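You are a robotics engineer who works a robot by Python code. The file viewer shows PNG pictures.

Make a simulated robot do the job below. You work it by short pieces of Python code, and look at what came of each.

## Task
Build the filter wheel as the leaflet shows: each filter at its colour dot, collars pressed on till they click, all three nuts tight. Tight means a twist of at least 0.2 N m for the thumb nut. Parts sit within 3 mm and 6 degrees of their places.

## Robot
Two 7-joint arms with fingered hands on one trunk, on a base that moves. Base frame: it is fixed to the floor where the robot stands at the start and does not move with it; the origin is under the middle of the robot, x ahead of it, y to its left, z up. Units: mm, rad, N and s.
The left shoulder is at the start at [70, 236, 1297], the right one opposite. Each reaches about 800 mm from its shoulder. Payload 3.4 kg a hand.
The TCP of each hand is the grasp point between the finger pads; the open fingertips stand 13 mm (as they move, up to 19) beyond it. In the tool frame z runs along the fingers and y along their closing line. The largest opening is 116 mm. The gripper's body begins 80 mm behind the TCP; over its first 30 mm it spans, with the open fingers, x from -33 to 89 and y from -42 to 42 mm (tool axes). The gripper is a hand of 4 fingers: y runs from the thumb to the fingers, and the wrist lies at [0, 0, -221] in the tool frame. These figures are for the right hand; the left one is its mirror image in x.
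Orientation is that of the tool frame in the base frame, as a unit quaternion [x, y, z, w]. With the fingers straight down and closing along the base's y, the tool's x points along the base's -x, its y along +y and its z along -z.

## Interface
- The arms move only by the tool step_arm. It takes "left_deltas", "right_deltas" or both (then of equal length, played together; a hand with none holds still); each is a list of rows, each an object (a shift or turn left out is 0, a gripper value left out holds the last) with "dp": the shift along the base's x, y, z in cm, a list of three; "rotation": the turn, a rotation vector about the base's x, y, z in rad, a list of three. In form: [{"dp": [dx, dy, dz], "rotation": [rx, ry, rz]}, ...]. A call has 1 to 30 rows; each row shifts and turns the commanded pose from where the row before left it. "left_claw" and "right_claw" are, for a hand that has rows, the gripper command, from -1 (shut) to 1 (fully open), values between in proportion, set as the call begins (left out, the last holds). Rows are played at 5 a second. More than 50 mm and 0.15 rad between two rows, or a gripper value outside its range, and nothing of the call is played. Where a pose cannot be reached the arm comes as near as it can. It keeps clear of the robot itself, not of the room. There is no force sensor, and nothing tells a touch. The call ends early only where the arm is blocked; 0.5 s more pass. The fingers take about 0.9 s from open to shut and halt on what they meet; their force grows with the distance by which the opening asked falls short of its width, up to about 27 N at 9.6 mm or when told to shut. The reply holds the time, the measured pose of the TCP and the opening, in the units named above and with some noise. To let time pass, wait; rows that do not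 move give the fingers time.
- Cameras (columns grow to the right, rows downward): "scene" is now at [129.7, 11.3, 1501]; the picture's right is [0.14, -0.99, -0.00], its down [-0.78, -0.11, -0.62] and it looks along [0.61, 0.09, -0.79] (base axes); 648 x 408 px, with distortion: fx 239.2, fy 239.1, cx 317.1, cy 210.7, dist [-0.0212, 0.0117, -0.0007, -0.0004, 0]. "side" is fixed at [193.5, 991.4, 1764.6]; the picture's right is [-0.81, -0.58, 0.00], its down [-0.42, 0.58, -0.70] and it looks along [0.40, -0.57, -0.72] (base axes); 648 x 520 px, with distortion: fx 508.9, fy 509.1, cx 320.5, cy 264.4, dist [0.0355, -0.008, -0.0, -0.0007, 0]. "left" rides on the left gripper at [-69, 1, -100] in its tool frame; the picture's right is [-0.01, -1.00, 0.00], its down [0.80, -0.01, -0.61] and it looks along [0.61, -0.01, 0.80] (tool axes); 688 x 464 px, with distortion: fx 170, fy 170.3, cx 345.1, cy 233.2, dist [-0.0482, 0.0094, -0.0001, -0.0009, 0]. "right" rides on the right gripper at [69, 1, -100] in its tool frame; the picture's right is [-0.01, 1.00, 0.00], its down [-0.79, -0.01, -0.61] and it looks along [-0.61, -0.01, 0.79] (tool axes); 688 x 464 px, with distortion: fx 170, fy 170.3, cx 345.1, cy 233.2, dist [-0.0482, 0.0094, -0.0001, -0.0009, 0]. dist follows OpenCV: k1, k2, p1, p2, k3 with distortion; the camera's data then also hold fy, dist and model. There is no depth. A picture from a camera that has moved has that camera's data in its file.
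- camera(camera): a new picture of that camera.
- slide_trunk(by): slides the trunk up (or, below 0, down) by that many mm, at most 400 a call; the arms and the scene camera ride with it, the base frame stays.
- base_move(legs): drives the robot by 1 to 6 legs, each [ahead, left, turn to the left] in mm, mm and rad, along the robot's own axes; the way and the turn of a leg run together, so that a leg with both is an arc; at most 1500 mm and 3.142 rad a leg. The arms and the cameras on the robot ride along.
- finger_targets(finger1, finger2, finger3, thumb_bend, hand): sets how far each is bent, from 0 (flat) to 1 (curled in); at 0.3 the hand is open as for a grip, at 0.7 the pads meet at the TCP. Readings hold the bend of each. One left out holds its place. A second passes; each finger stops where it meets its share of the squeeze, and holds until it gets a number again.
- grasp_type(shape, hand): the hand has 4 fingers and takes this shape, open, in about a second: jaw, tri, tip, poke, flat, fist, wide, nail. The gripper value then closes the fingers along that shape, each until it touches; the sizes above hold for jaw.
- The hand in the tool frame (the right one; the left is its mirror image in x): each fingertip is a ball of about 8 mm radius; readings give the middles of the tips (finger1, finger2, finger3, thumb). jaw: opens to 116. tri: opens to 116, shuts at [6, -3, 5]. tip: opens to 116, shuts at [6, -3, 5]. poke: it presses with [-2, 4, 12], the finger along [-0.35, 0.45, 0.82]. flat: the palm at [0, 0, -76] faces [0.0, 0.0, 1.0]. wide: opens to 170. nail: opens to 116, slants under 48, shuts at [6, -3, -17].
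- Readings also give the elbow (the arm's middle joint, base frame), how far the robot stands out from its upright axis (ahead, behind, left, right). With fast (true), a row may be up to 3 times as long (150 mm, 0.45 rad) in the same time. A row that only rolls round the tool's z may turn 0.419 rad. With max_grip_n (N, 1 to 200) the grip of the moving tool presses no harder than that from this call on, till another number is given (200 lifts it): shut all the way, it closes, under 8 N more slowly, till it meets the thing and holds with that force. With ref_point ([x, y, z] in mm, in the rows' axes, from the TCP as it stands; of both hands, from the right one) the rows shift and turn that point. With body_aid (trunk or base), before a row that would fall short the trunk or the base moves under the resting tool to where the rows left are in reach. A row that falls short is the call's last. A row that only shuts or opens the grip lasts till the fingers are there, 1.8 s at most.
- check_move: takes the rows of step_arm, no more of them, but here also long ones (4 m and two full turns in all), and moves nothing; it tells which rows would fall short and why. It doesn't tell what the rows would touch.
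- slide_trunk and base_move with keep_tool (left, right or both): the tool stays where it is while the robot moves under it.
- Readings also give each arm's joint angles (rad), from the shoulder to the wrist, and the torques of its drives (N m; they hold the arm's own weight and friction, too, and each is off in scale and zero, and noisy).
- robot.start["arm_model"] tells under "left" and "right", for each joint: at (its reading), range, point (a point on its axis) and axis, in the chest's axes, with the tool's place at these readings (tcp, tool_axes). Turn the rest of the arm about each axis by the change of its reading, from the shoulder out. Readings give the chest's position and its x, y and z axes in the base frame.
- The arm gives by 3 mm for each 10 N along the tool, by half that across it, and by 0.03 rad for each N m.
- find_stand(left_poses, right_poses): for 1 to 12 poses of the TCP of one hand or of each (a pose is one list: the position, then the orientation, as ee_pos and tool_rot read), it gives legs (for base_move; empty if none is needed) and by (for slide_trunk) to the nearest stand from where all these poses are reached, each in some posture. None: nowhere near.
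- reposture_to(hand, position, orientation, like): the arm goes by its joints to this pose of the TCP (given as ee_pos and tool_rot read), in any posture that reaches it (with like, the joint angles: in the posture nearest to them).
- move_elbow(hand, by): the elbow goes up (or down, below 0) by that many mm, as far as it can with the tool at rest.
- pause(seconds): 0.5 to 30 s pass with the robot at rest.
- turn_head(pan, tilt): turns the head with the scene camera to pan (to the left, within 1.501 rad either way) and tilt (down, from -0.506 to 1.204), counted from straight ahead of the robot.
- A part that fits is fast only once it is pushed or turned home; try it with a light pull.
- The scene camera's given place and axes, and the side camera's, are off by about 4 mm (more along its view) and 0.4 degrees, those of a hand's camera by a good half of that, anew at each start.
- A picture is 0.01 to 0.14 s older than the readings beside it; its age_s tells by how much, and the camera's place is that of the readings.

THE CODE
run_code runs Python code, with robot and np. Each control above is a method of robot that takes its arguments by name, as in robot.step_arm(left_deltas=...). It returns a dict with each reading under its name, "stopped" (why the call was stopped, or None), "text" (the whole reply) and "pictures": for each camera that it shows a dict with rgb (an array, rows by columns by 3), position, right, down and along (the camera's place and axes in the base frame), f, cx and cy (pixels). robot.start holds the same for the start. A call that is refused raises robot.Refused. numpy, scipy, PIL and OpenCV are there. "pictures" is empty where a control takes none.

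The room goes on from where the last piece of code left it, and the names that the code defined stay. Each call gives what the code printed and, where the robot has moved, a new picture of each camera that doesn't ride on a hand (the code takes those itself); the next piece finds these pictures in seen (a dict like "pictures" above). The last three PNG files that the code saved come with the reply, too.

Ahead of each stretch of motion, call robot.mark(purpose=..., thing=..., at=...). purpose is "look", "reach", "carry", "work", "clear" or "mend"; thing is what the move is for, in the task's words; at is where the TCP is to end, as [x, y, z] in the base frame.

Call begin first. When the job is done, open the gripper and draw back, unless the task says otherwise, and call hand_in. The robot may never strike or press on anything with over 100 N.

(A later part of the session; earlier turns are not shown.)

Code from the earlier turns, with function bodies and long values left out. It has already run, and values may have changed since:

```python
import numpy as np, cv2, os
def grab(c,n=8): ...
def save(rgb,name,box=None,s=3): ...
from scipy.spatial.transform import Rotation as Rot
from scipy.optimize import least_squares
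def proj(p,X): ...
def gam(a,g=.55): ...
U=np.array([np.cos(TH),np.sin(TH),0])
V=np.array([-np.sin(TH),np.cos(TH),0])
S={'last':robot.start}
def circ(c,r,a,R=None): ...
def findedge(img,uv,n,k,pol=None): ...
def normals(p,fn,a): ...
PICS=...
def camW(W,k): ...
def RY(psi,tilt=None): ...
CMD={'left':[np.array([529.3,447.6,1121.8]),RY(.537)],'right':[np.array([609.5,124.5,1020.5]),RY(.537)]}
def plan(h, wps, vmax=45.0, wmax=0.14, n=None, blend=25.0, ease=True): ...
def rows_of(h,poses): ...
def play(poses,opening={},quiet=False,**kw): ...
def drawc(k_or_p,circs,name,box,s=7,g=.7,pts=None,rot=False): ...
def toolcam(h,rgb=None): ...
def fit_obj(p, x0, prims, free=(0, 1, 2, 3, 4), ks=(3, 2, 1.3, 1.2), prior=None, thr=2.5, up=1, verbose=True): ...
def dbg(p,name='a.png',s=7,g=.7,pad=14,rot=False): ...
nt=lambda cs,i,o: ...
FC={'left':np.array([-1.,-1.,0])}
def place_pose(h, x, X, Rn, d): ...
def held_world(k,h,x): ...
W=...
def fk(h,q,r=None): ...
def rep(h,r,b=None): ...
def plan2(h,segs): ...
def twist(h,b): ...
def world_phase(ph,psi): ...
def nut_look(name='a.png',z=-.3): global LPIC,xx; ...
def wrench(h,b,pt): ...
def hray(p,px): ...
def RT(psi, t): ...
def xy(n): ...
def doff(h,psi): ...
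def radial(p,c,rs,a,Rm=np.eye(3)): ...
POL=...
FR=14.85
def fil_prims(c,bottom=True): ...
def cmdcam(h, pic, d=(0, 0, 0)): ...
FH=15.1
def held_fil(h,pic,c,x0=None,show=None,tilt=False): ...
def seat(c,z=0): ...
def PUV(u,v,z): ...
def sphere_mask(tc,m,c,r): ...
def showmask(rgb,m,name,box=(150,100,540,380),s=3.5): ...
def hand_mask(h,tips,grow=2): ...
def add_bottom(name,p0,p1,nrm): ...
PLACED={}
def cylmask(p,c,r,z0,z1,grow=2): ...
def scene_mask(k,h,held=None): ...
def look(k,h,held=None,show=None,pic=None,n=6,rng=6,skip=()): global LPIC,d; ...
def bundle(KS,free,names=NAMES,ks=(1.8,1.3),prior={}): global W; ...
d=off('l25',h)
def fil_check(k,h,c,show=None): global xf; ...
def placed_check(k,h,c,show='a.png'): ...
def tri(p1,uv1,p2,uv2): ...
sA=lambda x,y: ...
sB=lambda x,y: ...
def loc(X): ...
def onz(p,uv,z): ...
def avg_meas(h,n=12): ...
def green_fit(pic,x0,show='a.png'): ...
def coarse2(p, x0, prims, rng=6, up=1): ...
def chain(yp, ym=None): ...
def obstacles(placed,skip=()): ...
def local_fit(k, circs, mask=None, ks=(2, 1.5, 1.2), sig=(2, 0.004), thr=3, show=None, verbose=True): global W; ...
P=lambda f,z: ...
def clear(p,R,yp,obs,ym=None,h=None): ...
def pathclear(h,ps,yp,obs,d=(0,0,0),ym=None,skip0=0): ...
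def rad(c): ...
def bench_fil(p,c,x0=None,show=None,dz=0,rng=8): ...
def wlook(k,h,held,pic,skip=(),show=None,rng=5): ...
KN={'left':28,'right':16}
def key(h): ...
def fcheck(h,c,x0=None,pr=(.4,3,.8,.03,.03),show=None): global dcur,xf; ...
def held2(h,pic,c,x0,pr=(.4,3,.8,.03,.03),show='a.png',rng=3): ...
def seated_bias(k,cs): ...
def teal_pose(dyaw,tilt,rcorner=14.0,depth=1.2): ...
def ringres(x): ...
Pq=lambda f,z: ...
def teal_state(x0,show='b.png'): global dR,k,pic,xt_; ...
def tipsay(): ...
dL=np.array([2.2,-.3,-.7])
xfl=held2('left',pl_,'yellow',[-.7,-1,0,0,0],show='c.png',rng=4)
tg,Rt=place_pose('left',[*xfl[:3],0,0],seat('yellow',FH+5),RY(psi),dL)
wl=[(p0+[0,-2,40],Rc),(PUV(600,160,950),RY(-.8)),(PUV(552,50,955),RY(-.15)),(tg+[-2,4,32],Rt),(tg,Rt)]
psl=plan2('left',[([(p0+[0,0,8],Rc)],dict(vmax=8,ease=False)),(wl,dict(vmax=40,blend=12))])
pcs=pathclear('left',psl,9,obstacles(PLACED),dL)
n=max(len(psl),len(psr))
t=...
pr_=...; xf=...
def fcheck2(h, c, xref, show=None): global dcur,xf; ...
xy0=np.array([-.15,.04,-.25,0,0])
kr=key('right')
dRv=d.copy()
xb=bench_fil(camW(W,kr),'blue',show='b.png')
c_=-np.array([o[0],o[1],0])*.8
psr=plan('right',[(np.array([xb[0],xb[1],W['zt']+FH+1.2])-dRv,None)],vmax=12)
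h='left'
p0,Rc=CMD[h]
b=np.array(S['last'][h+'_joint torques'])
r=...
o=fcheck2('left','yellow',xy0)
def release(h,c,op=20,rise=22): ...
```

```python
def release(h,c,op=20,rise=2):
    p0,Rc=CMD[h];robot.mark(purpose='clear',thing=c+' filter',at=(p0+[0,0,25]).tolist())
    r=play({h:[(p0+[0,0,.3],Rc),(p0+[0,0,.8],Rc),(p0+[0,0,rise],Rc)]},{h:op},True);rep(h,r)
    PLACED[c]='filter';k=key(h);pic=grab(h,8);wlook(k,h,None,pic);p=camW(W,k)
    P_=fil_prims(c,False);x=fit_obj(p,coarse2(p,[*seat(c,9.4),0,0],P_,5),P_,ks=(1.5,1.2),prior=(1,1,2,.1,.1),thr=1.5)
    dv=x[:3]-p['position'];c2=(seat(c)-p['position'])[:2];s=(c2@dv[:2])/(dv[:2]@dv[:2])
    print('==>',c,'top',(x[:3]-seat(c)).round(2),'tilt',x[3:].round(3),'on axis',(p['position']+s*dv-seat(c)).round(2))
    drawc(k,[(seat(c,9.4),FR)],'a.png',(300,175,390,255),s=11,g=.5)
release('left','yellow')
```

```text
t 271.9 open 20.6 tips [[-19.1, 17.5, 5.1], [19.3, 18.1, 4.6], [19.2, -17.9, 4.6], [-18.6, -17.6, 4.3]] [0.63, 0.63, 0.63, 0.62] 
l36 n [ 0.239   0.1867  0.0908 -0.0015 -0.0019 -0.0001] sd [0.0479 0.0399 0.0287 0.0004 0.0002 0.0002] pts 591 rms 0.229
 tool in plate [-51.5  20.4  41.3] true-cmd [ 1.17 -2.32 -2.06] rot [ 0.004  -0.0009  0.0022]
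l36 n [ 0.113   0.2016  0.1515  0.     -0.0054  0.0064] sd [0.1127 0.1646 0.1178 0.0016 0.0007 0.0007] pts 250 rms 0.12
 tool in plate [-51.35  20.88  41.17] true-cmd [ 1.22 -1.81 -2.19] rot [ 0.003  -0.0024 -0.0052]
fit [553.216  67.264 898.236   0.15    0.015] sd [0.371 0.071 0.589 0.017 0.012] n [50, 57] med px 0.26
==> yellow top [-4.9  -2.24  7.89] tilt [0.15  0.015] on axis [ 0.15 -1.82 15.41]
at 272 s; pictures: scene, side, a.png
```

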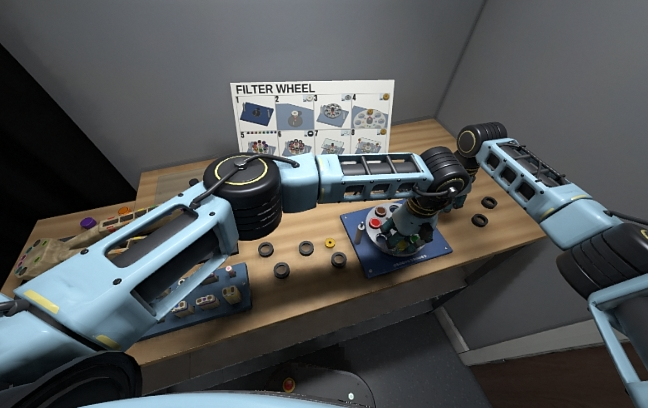

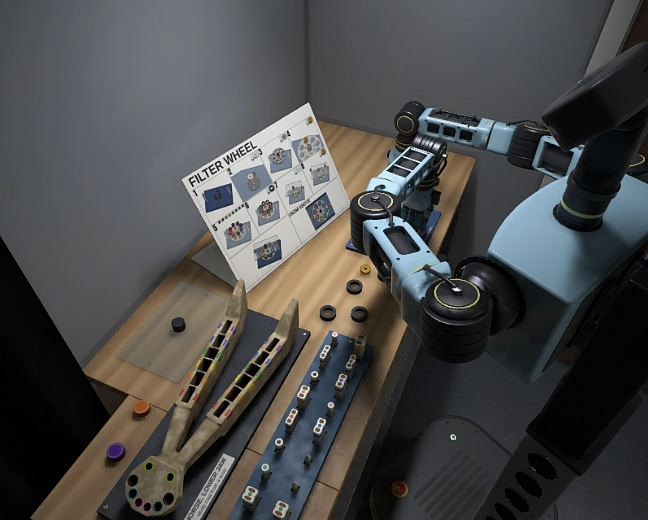

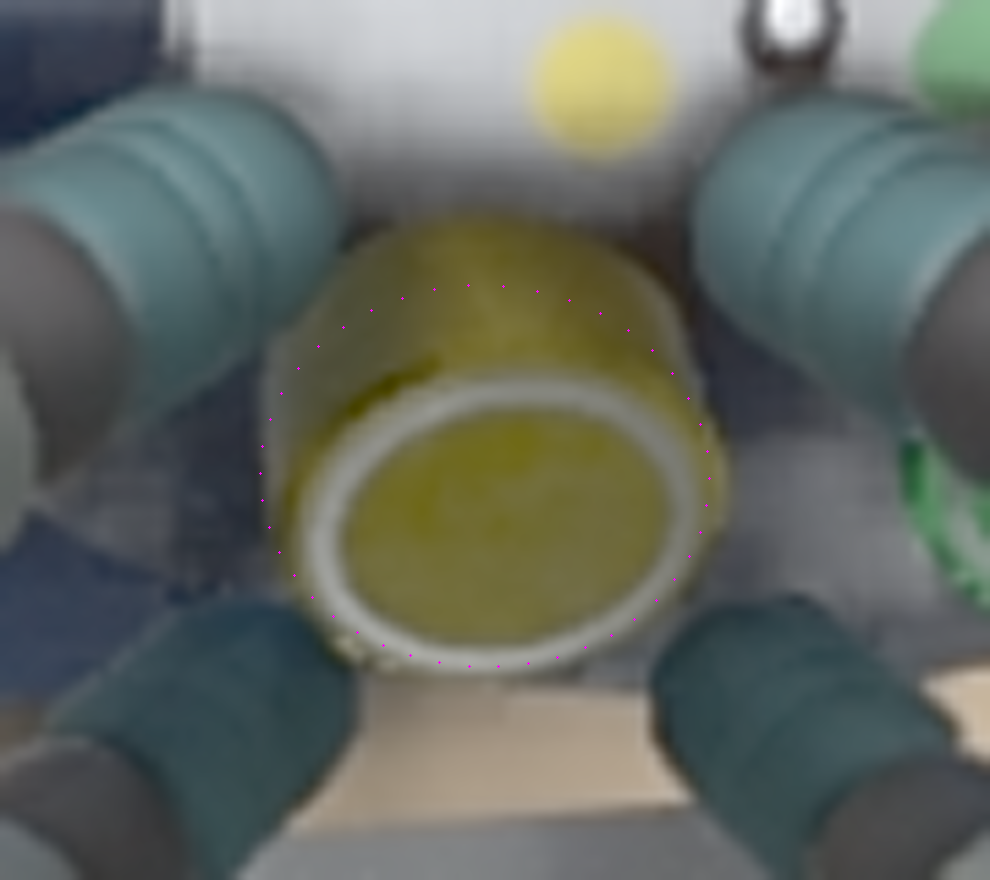

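```python
obsv={'brown':['r17','r18','r20','l31','l32','l34','l28'],'red':['r17','l32','l34','l31'],'green':['l28','l30','l31','r17','r22','r23'],'teal':['l32','l34','l36']}
ED=[]
for c,ks_ in obsv.items():
    for k_ in ks_:
        p=camW(W,k_);img=np.asarray(p['rgb'],np.float32);P_=fil_prims(c,False)
        x=fit_obj(p,[*seat(c,9.4),0,0],P_,ks=(1.5,1.2),free=(0,1,2),thr=1.5,verbose=False)
        for j,pr in enumerate(P_):
            a=np.linspace(0,6.283,60,endpoint=False);uv,n=normals(p,lambda b:circ(x[:3],pr[1],b),a);e,st,i,o=findedge(img,uv,n,1.2,pr[3])
            hm=hand_mask(PICS[k_][0],[[19,14,4],[19,-14,4],[-19,14,4],[-19,-14,4]],4)
            ok=(st>4)&(uv[:,1]>4)&(uv[:,0]>4)&(uv[:,0]<683);ok&=~hm[np.clip(uv[:,1].astype(int),0,463),np.clip(uv[:,0].astype(int),0,687)]
            ED.append((c,k_,j,a[ok],e[ok],n[ok]))
cs_=list(obsv)
def res(v,split=False):
    out=[]
    for c,k_,j,a,e,n in ED:
        if len(a)==0: out.append(np.zeros(0));continue
        i=cs_.index(c);ctr=seat(c)+[v[4+2*i],v[5+2*i],v[2]+(v[3] if j==0 else 0)];out.append(((proj(camW(W,k_),circ(ctr,v[j],a))-e)*n).sum(1))
    return out if split else np.concatenate(out+[v[4:]/1.])
s=least_squares(res,[11.25,13,9.4,0]+[0]*8,loss='cauchy',f_scale=.25);print(s.x.round(2),np.sqrt(np.diag(np.linalg.inv(s.jac.T@s.jac))).round(2)*.2)
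print([(c,k_,j,len(r_),round(float(r_.mean()),2),round(float(r_.std()),2)) for (c,k_,j,*_),r_ in zip(ED,res(s.x,True)) if len(r_)])
```

```text
[11.11 12.89 10.03  0.1   0.38 -0.03 -0.11 -0.29 -0.55  0.12 -0.02  0.37] [0.004 0.006 0.026 0.018 0.012 0.008 0.01  0.014 0.01  0.01  0.014 0.022]
[('brown', 'r17', 0, 54, 0.01, 0.09), ('brown', 'r17', 1, 49, 0.06, 0.12), ('brown', 'r18', 0, 47, -0.01, 0.12), ('brown', 'r18', 1, 44, 0.04, 0.12), ('brown', 'r20', 0, 60, 0.04, 0.13), ('brown', 'r20', 1, 60, -0.03, 0.14), ('brown', 'l31', 0, 31, 0.01, 0.1), ('brown', 'l31', 1, 31, -0.09, 0.11), ('brown', 'l32', 0, 28, -0.11, 0.13), ('brown', 'l32', 1, 28, -0.21, 0.14), ('brown', 'l34', 0, 26, -0.16, 0.12), ('brown', 'l34', 1, 26, -0.18, 0.13), ('brown', 'l28', 0, 18, 0.03, 0.08), ('brown', 'l28', 1, 20, 0.03, 0.12), ('red', 'r17', 0, 11, -0.17, 0.24), ('red', 'r17', 1, 19, 0.1, 0.19), ('red', 'l32', 0, 53, -0.21, 0.36), ('red', 'l32', 1, 60, -0.05, 0.12), ('red', 'l34', 0, 54, -0.23, 0.33), ('red', 'l34', 1, 60, -0.03, 0.14), ('red', 'l31', 0, 27, 0.13, 0.1), ('red', 'l31', 1, 23, 0.11, 0.18), ('green', 'l28', 0, 55, -0.04, 0.09), ('green', 'l28', 1, 49, 0.08, 0.14), ('green', 'l30', 0, 39, -0.05, 0.1), ('green', 'l30', 1, 37, 0.11, 0.17), ('green', 'l31', 0, 60, -0.04, 0.09), ('green', 'l31', 1, 52, 0.06, 0.11), ('green', 'r17', 0, 24, 0.02, 0.1), ('green', 'r17', 1, 23, -0.22, 0.17), ('green', 'r22', 0, 60, 0.02, 0.14), ('green', 'r22', 1, 60, -0.03, 0.23), ('green', 'r23', 0, 60, 0.05, 0.18), ('green', 'r23', 1, 60, 0.1, 0.2), ('teal', 'l32', 0, 60, 0.18, 0.1), ('teal', 'l32', 1, 60, -0.09, 0.17), ('teal', 'l34', 0, 60, 0.19, 0.09), ('teal', 'l34', 1, 60, -0.01, 0.15), ('teal', 'l36', 0, 60, 0.18, 0.09), ('teal', 'l36', 1, 60, 0.0, 0.15)]
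at 272 s; pictures: none, as the robot has not moved
```

```python
def fil_prims(c,bottom=True):
    pv=np.array(POL[c],float)
    pr=[(0,11.11,nt if c!='teal' and c!='green' else None,tuple(pv)),(0,12.89,nt if c!='teal' and c!='green' else None,tuple(-pv))]
    if bottom: pr.append((-FH,FR-.2,lambda cs,i,o:cs>.45,None))
    return pr
h='left';p=camW(W,'l36');POL['yellow']=(.1,.1,1)
P_=fil_prims('yellow',False);x0=[*(seat('yellow',12.5)+[-2.3,-1.8,0]),.15,-.17]
x=fit_obj(p,coarse2(p,x0,P_,4),P_,ks=(2,1.5,1.2),prior=(.5,.5,.3,.1,.1),thr=1.5);dbg(p,'a.png',s=14,g=.5)
ax=Rot.from_rotvec([x[3],x[4],0]).apply([0,0,1]);dv=np.array([ax[0],ax[1],0]);dv/=np.linalg.norm(dv)
print((x[:3]-seat('yellow')).round(2),'tilt',np.arccos(ax[2]),'dir',np.arctan2(ax[1],ax[0]),'bottom',(x[:3]-15.5*ax-seat('yellow')).round(2))
```

```text
fit [556.572  67.946 902.722   0.158  -0.154] sd [0.144 0.03  0.214 0.006 0.005] n [76, 86] med px 0.123
[-1.54 -1.56 12.37] tilt 0.22050485925574792 dir -2.3421462155138597 bottom [ 0.82  0.87 -2.75]
at 272 s; pictures: a.png
```

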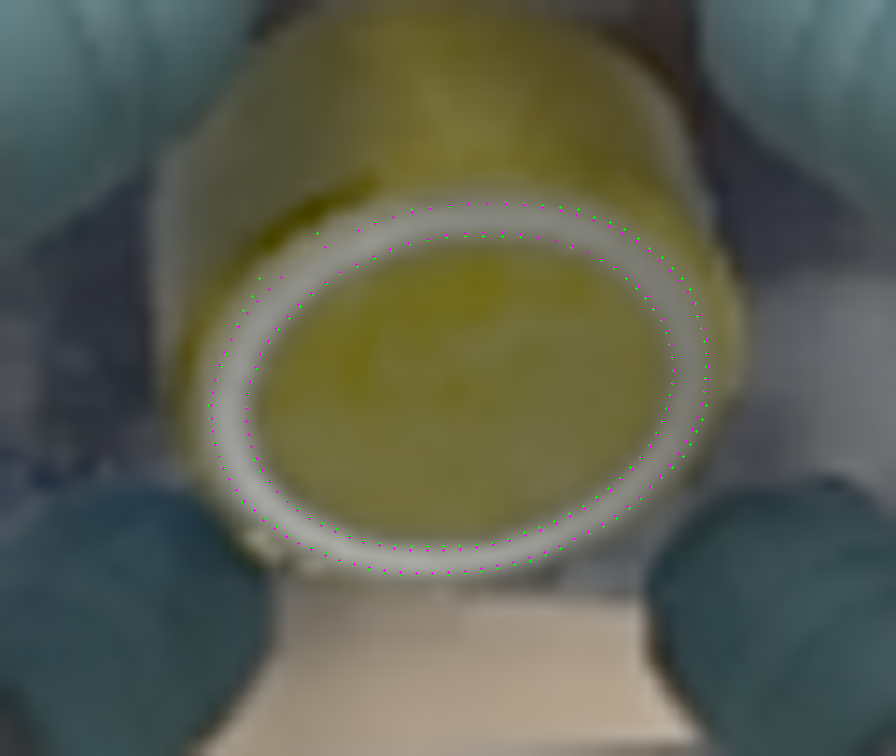

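```python
p0,Rc=CMD[h];dLl=np.array([1.2,-1.7,-1.]);tip=Rc.apply([-19,0,4.5])
Pq=lambda f,z:seat('yellow',z)+f*dv-tip-dLl
ps=[(p0+[0,0,10],Rc),(p0+[-1,0,19],Rc),((p0+[0,0,19]+Pq(-5.5,29))/2+[0,0,1],Rc),(Pq(-5.5,29),Rc),(Pq(-5.5,28),Rc),(Pq(-5.5,26),Rc)]+[(Pq(*q),Rc) for q in[(-5.5,23.5),(-4.8,21.5),(-4.8,19.7),(-5.6,18),(-6.3,16.5)]]
print(pathclear(h,ps,8,obstacles(PLACED,('yellow',)),dLl))
robot.mark(purpose='mend',thing='yellow filter',at=ps[-1][0].tolist());b=np.array(S['last'][h+'_joint torques'])
r=play({h:ps},{h:0},True,max_grip_n=5);rep(h,r,b)
pic=grab(h,8);k=key(h);wlook(k,h,None,pic);drawc(k,[(seat('yellow',10),FR),(seat('yellow'),15.15)],'a.png',(300,155,390,235),s=11,g=.5)
```

```text
[(11.3, 'green'), (12.4, 'nut'), (16.0, 'nut'), (21.9, 'green'), (21.8, 'green'), (20.4, 'green'), (18.8, 'green'), (17.1, 'green'), (15.9, 'green'), (15.1, 'green'), (14.5, 'green')]
t 274.5 open 0.1 tips [[-19.4, 5.1, 4.5], [18.0, 6.5, 4.4], [18.5, -5.5, 5.2], [-19.6, -6.0, 5.4]] [0.71, 0.71, 0.71, 0.7] [ 0.6  0.4 -5.1]
l37 n [-0.6789  0.465  -0.6896  0.0008  0.0009  0.0018] sd [0.0515 0.0415 0.0342 0.0004 0.0002 0.0002] pts 644 rms 0.226
 tool in plate [-65.59  27.78  49.83] true-cmd [ 0.87 -2.48  0.22] rot [ 0.0024 -0.0036  0.002 ]
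l37 n [-0.6792  0.2868 -1.0019 -0.001  -0.0035  0.0067] sd [0.1169 0.167  0.132  0.0016 0.0007 0.0007] pts 301 rms 0.11
 tool in plate [-65.4   28.25  50.09] true-cmd [ 0.97 -1.99  0.49] rot [ 0.0027 -0.0017 -0.0046]
at 274 s; pictures: scene, side, a.png
```

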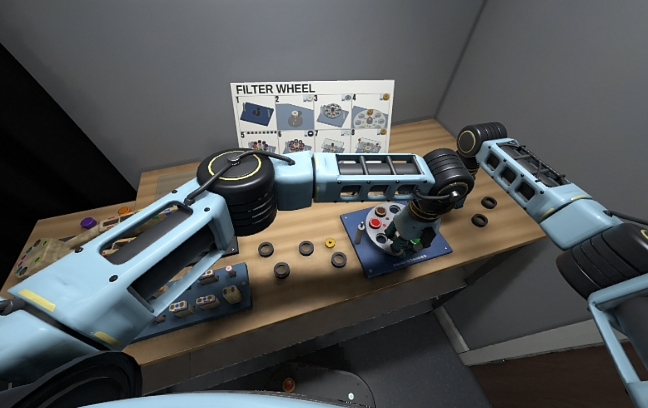

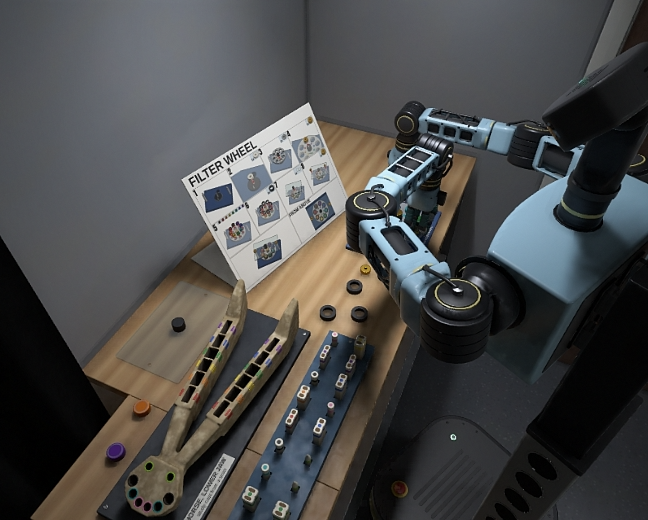

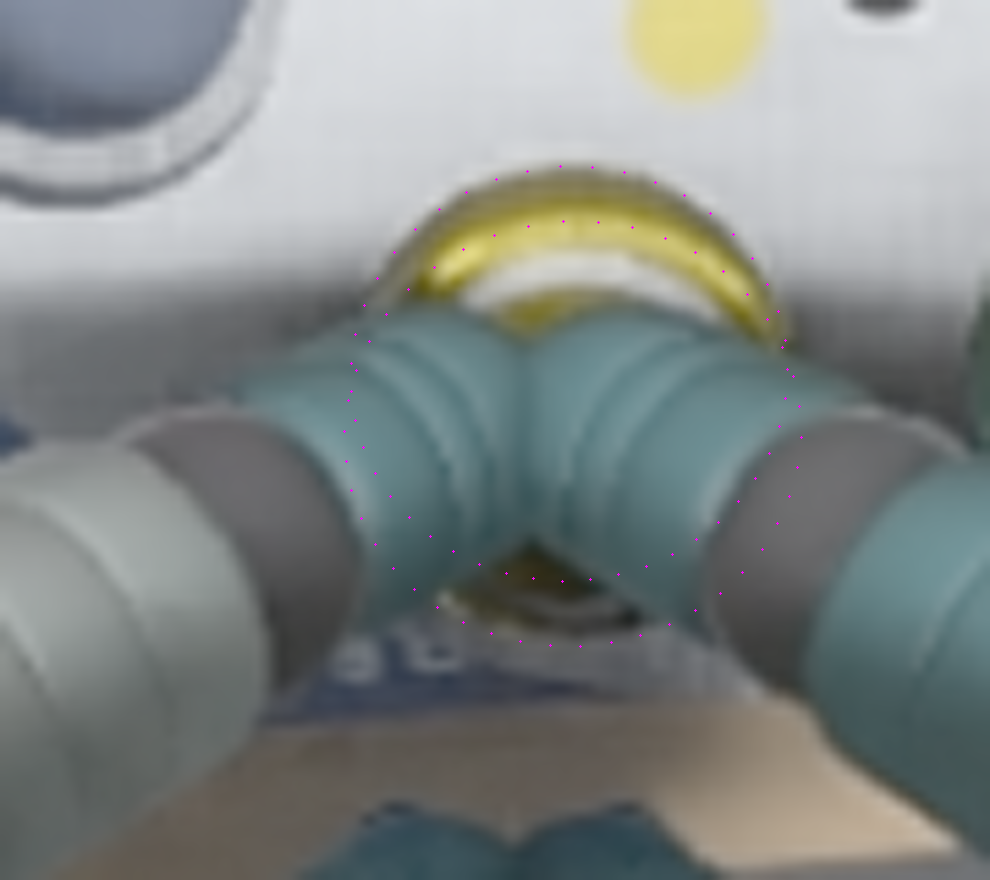

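```python
pr_=grab('right',10);xfr=held2('right',pr_,'blue',[*(FC['right']+[0,0,.5]),0,0],show='c.png',rng=5);print(xfr[:3]-FC['right'])
dR=np.array([1.8,-.8,.3]);dL=np.array([1.5,-.5,-1.])
p0,Rc=CMD['left'];O=xy('orange')+[0,0,FH+1]-dL;print(O)
wl=[(p0+[0,0,25],Rc),(PUV(550,60,1000),RY(.1)),(PUV(640,300,1045),RY(.15)),(PUV(800,540,1040),RY(.2)),(O+[0,0,115],RY(.2)),(O+[0,0,60],RY(.2))]
psl=plan('left',wl,vmax=46,blend=25);print(min(pathclear('left',psl,22,obstacles(PLACED),dL)),len(psl))
p0,Rc=CMD['right'];psi=rad('blue')-.3
tg,Rt=place_pose('right',[*xfr[:3],0,0],seat('blue',FH+5.5),RY(psi),dR)
wr=[(p0+[3,0,55],Rc),(PUV(672,-170,965),Rt),(tg+[10,5,45],Rt),(tg+[0,0,14],Rt),(tg,Rt)]
psr=[CMD['right']]*3+plan2('right',[([(p0+[0,0,8],Rc)],dict(vmax=8,ease=False)),(wr,dict(vmax=30,blend=12))]);print(pathclear('right',psr,9,obstacles(PLACED),dR))
def chk2(psl,psr):
    n=max(len(psl),len(psr));t=robot.check_move(left_deltas=rows_of('left',psl+[psl[-1]]*(n-len(psl))),right_deltas=rows_of('right',psr+[psr[-1]]*(n-len(psr))))['text'];print(t[:400]);return t.startswith('every')
chk2(psl,psr)
pc=grab('side',8);save(gam(pc['rgb'],.7),'a.png',box=(70,260,320,520),s=5)
```

```text
fit [-1.588  0.668  1.179  0.016 -0.005] sd [0.155 0.029 0.226 0.007 0.006] n [74, 72] med px 0.104
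[ 1.11172663 -0.03166522  0.27872432]
[752.68127502 796.67413202 869.21564093]
(5.2, 'yellow') 21
[(18.6, 'postR'), (18.6, 'postR'), (18.6, 'postR'), (18.6, 'postR'), (18.7, 'postR'), (18.8, 'postR'), (15.5, 'studR'), (14.3, 'studR'), (21.9, 'studR'), (19.7, 'studR'), (17.8, 'studR'), (18.4, 'nut'), (13.8, 'nut'), (13.1, 'teal')]
every row is in reach
left fingertips at the last pose, as now bent (base frame): [[770.0, 803.0, 923.0], [733.0, 797.0, 923.0], [735.0, 785.0, 923.0], [772.0, 793.0, 923.0]]
right fingertips at the last pose, as now bent (base frame): [[645.0, 31.0, 907.0], [653.0, -6.0, 908.0], [639.0, -10.0, 907.0], [627.0, 26.0, 908.0]]
at 274 s; pictures: scene, side, c.png, a.png
```

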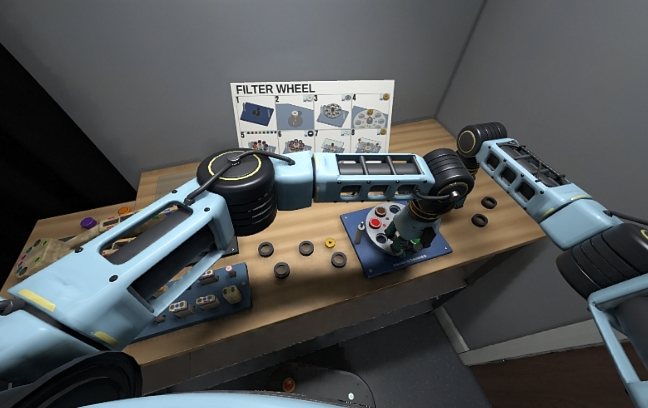

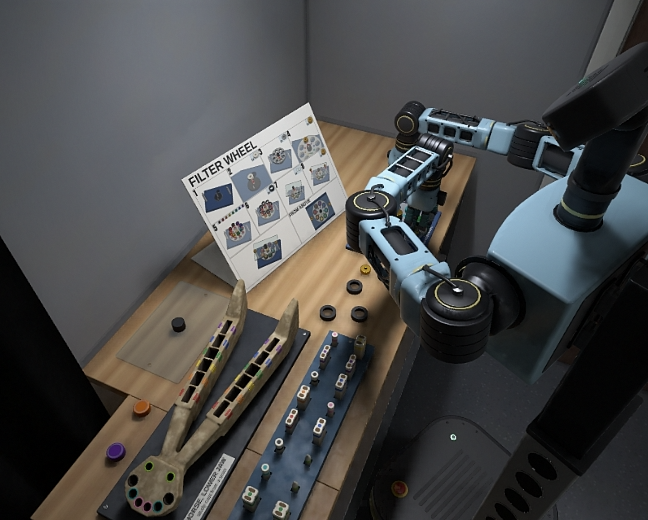

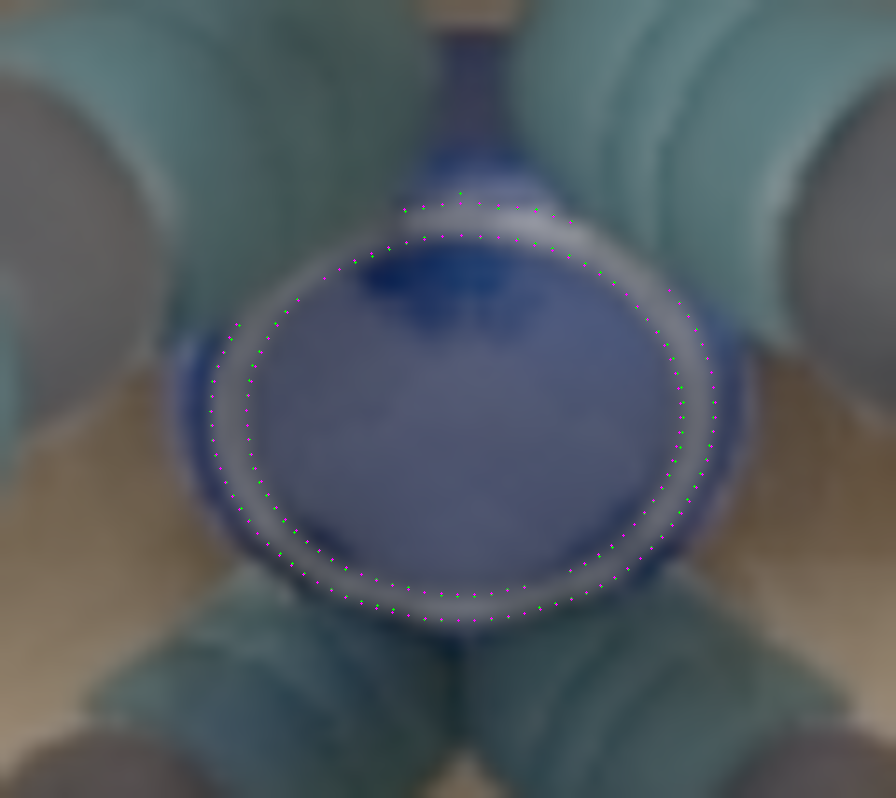

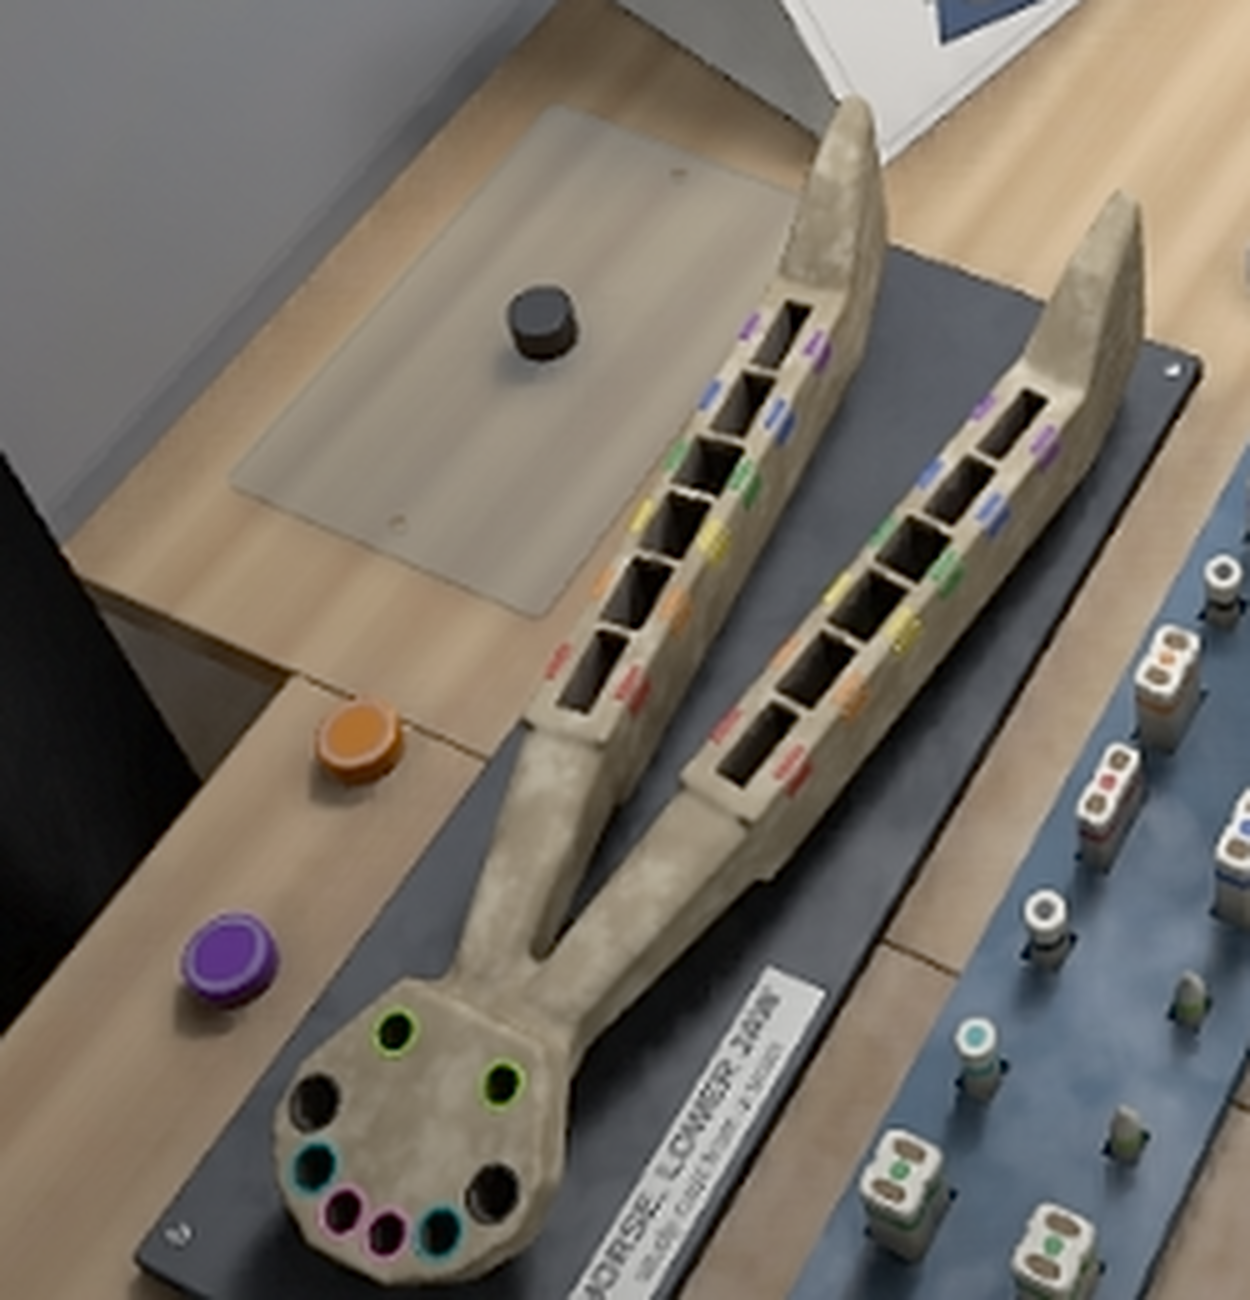

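```python
robot.mark(purpose='carry',thing='blue filter',at=tg.tolist())
r=play({'left':psl,'right':psr},{'left':30})
FH=15.5
xb0=xfr.copy();xb0[3:]=0
o=fcheck2('right','blue',xb0,show='a.png')
pl_=grab('left',8);save(gam(pl_['rgb'],.7),'b.png',s=2)
xq=held2('right',PICS['r%d'%KN['right']][1],'blue',xb0,show=None)
```

```text
left t 279.3 pos [753.4 793.1 931.1] err [ 0.7 -3.6  1.9] rerr [ 0.031 -0.011 -0.02 ] yaw 0.18 open 30.2 
  q [1.276, 1.29, -1.326, 1.023, -1.649, 1.482, -1.417] tq [6.16, 7.17, 2.28, -2.66, -0.63, 0.45, 0.58] 
  elbow [446.7, 749.7, 1177.3] tips [[-19.1, 22.0, 3.7], [19.4, 23.2, 5.0], [18.5, -23.2, 4.9], [-19.1, -22.7, 5.7]] [0.6, 0.6, 0.6, 0.6]
right t 279.3 pos [641.1  10.3 911. ] err [-0.2  0.6  0.1] rerr [-0.002 -0.006 -0.002] yaw -1.304 open 5.5 
  q [1.189, 0.602, -1.222, 1.435, 1.239, -1.644, 0.25] tq [12.14, 0.89, 6.0, 1.59, 0.08, -0.01, -0.11] 
  elbow [361.5, -114.5, 1118.6] tips [[19.0, 10.1, 3.2], [-19.6, 7.6, 2.2], [-19.5, -7.0, 3.9], [19.2, -8.7, 3.2]] [0.69, 0.71, 0.71, 0.68]
shift in grip [-0.11 -0.04]
r26 n [ 0.1377  1.0166 -1.1239  0.0048 -0.0009  0.002 ] sd [0.0768 0.0917 0.0559 0.0007 0.0005 0.0004] pts 330 rms 0.199
 tool in plate [ 20.32 -54.04  48.  ] true-cmd [ 2.15 -1.41 -0.19] rot [ 0.0017 -0.0024 -0.0038]
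r26 n [ 0.0641  1.0293 -1.2011  0.0039 -0.003   0.0057] sd [0.1436 0.1772 0.1155 0.0016 0.0009 0.0009] pts 230 rms 0.109
 tool in plate [ 20.02 -54.1   48.13] true-cmd [ 1.86 -1.53 -0.06] rot [ 0.001  -0.0032 -0.008 ]
==> blue bottom [ 0.12 -0.82  4.74] top [ 0.07 -0.84 20.24]
fit [-1.581  0.655  1.022  0.012 -0.004] sd [0.098 0.03  0.145 0.008 0.005] n [73, 64] med px 0.1
at 279 s; pictures: scene, side, a.png, b.png
```

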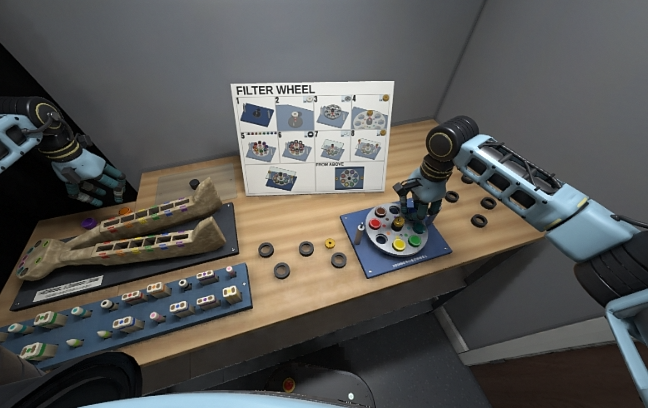

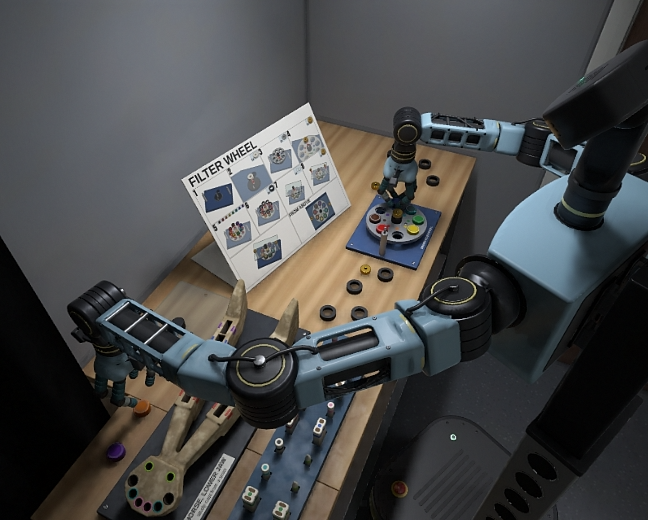

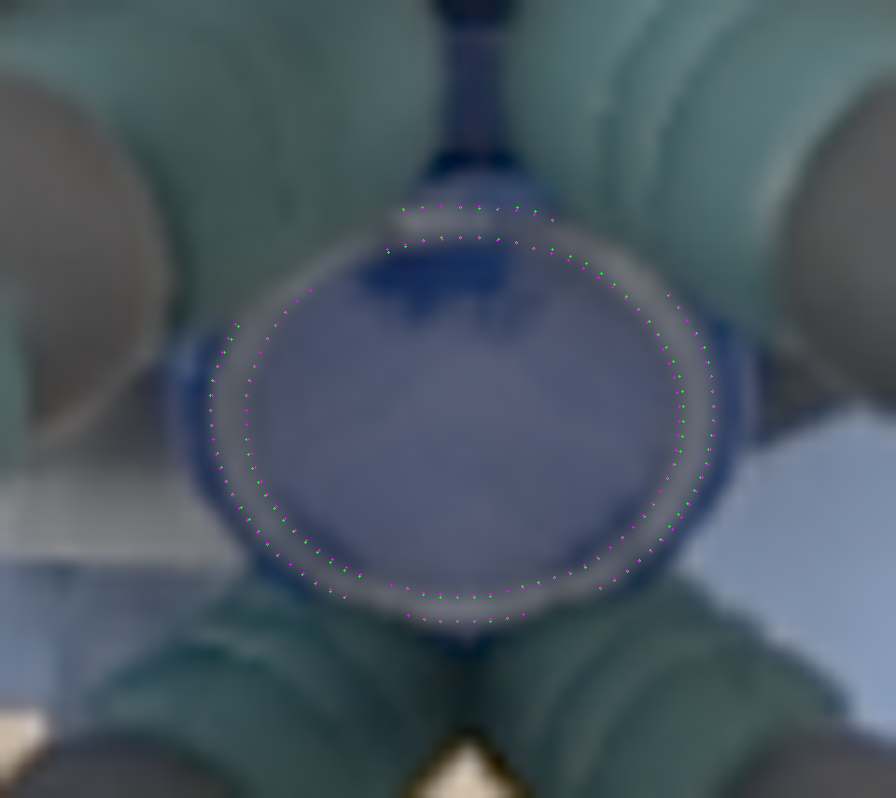

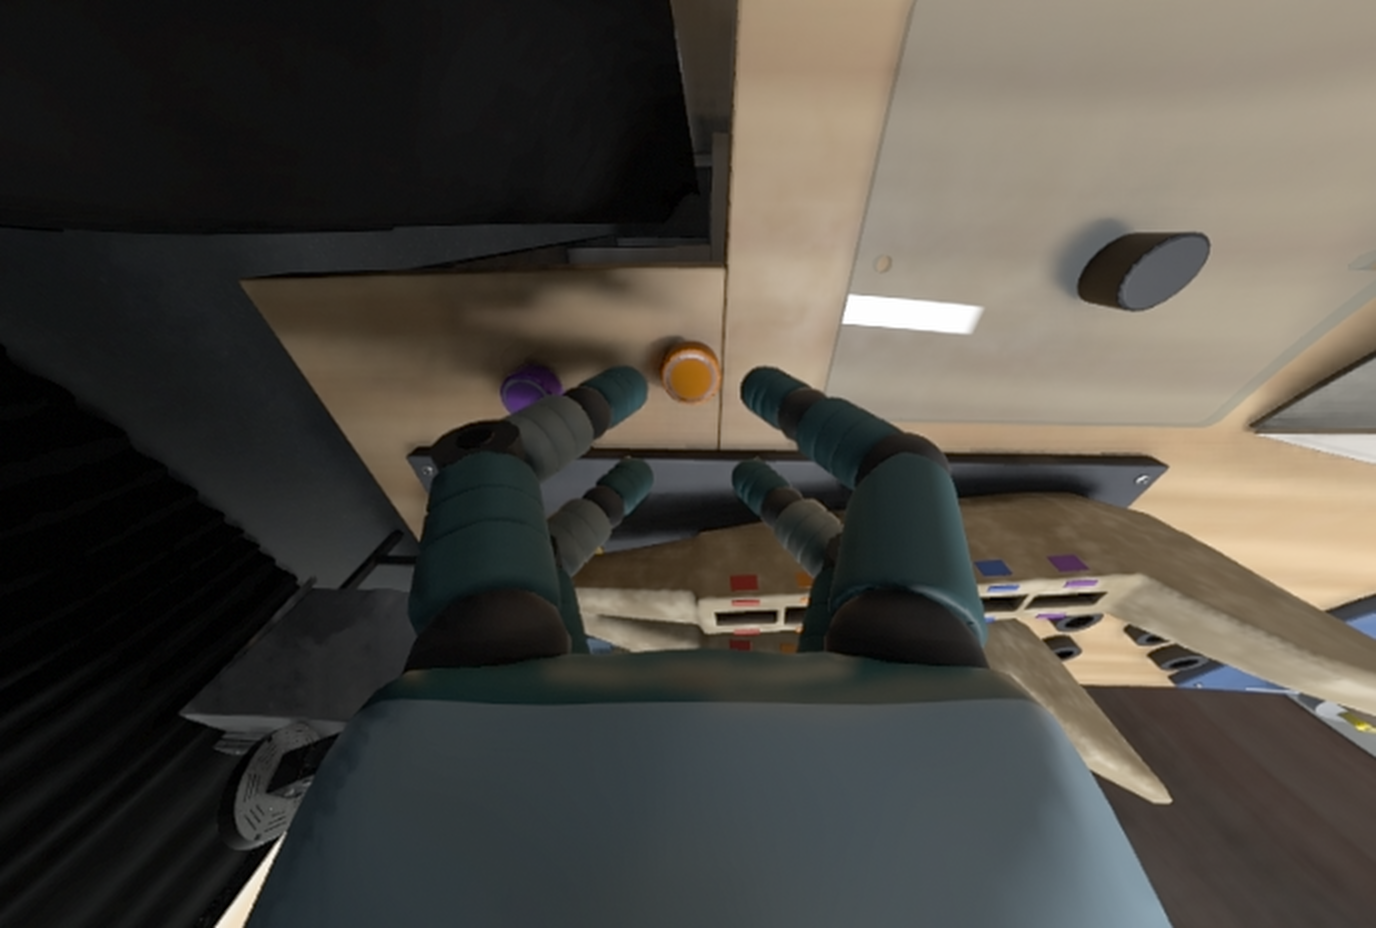

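```python
r=S['last'];q=r['left_joint angles'];tq=np.array(r['left_joint torques'])
base=np.array([14.8,.3,4.6,.3,0,0,0])
pts,axs,t,T_=fk('left',q);camp=t+T_@np.array([-80,0,-105])
J=np.array([np.r_[np.cross(a,camp-p_)/1000,a] for a,p_ in zip(axs,pts)]);w=1/np.array([1.5,.6,.8,.4,.08,.08,.03])
F=np.linalg.lstsq(J[:,:3]*w[:,None],-(tq-base)*w,rcond=None)[0];print('force at camera',F.round(1),'uv',F@U,F@V,'res',(J[:,:3]@F+(tq-base)).round(2),camp,camp@U,camp@V)
pc=grab('scene',8);ps_=grab('side',8)
save(gam(pc['rgb'],.35),'a.png',box=(0,0,260,300),s=4.5);save(gam(ps_['rgb'],.35),'b.png',box=(0,200,240,520),s=4);save(gam(pl_['rgb'],.35),'c.png',s=2)
```

```text
force at camera [ 3.  -7.2  2.6] uv 1.5852748368820435 -7.607570941317847 res [-6.68  2.38 -0.83  0.06  0.11 -0.11 -0.02] [ 829.01341303  803.96896071 1039.51038665] 967.1953081099862 631.0012398883729
at 279 s; pictures: a.png, b.png, c.png
```

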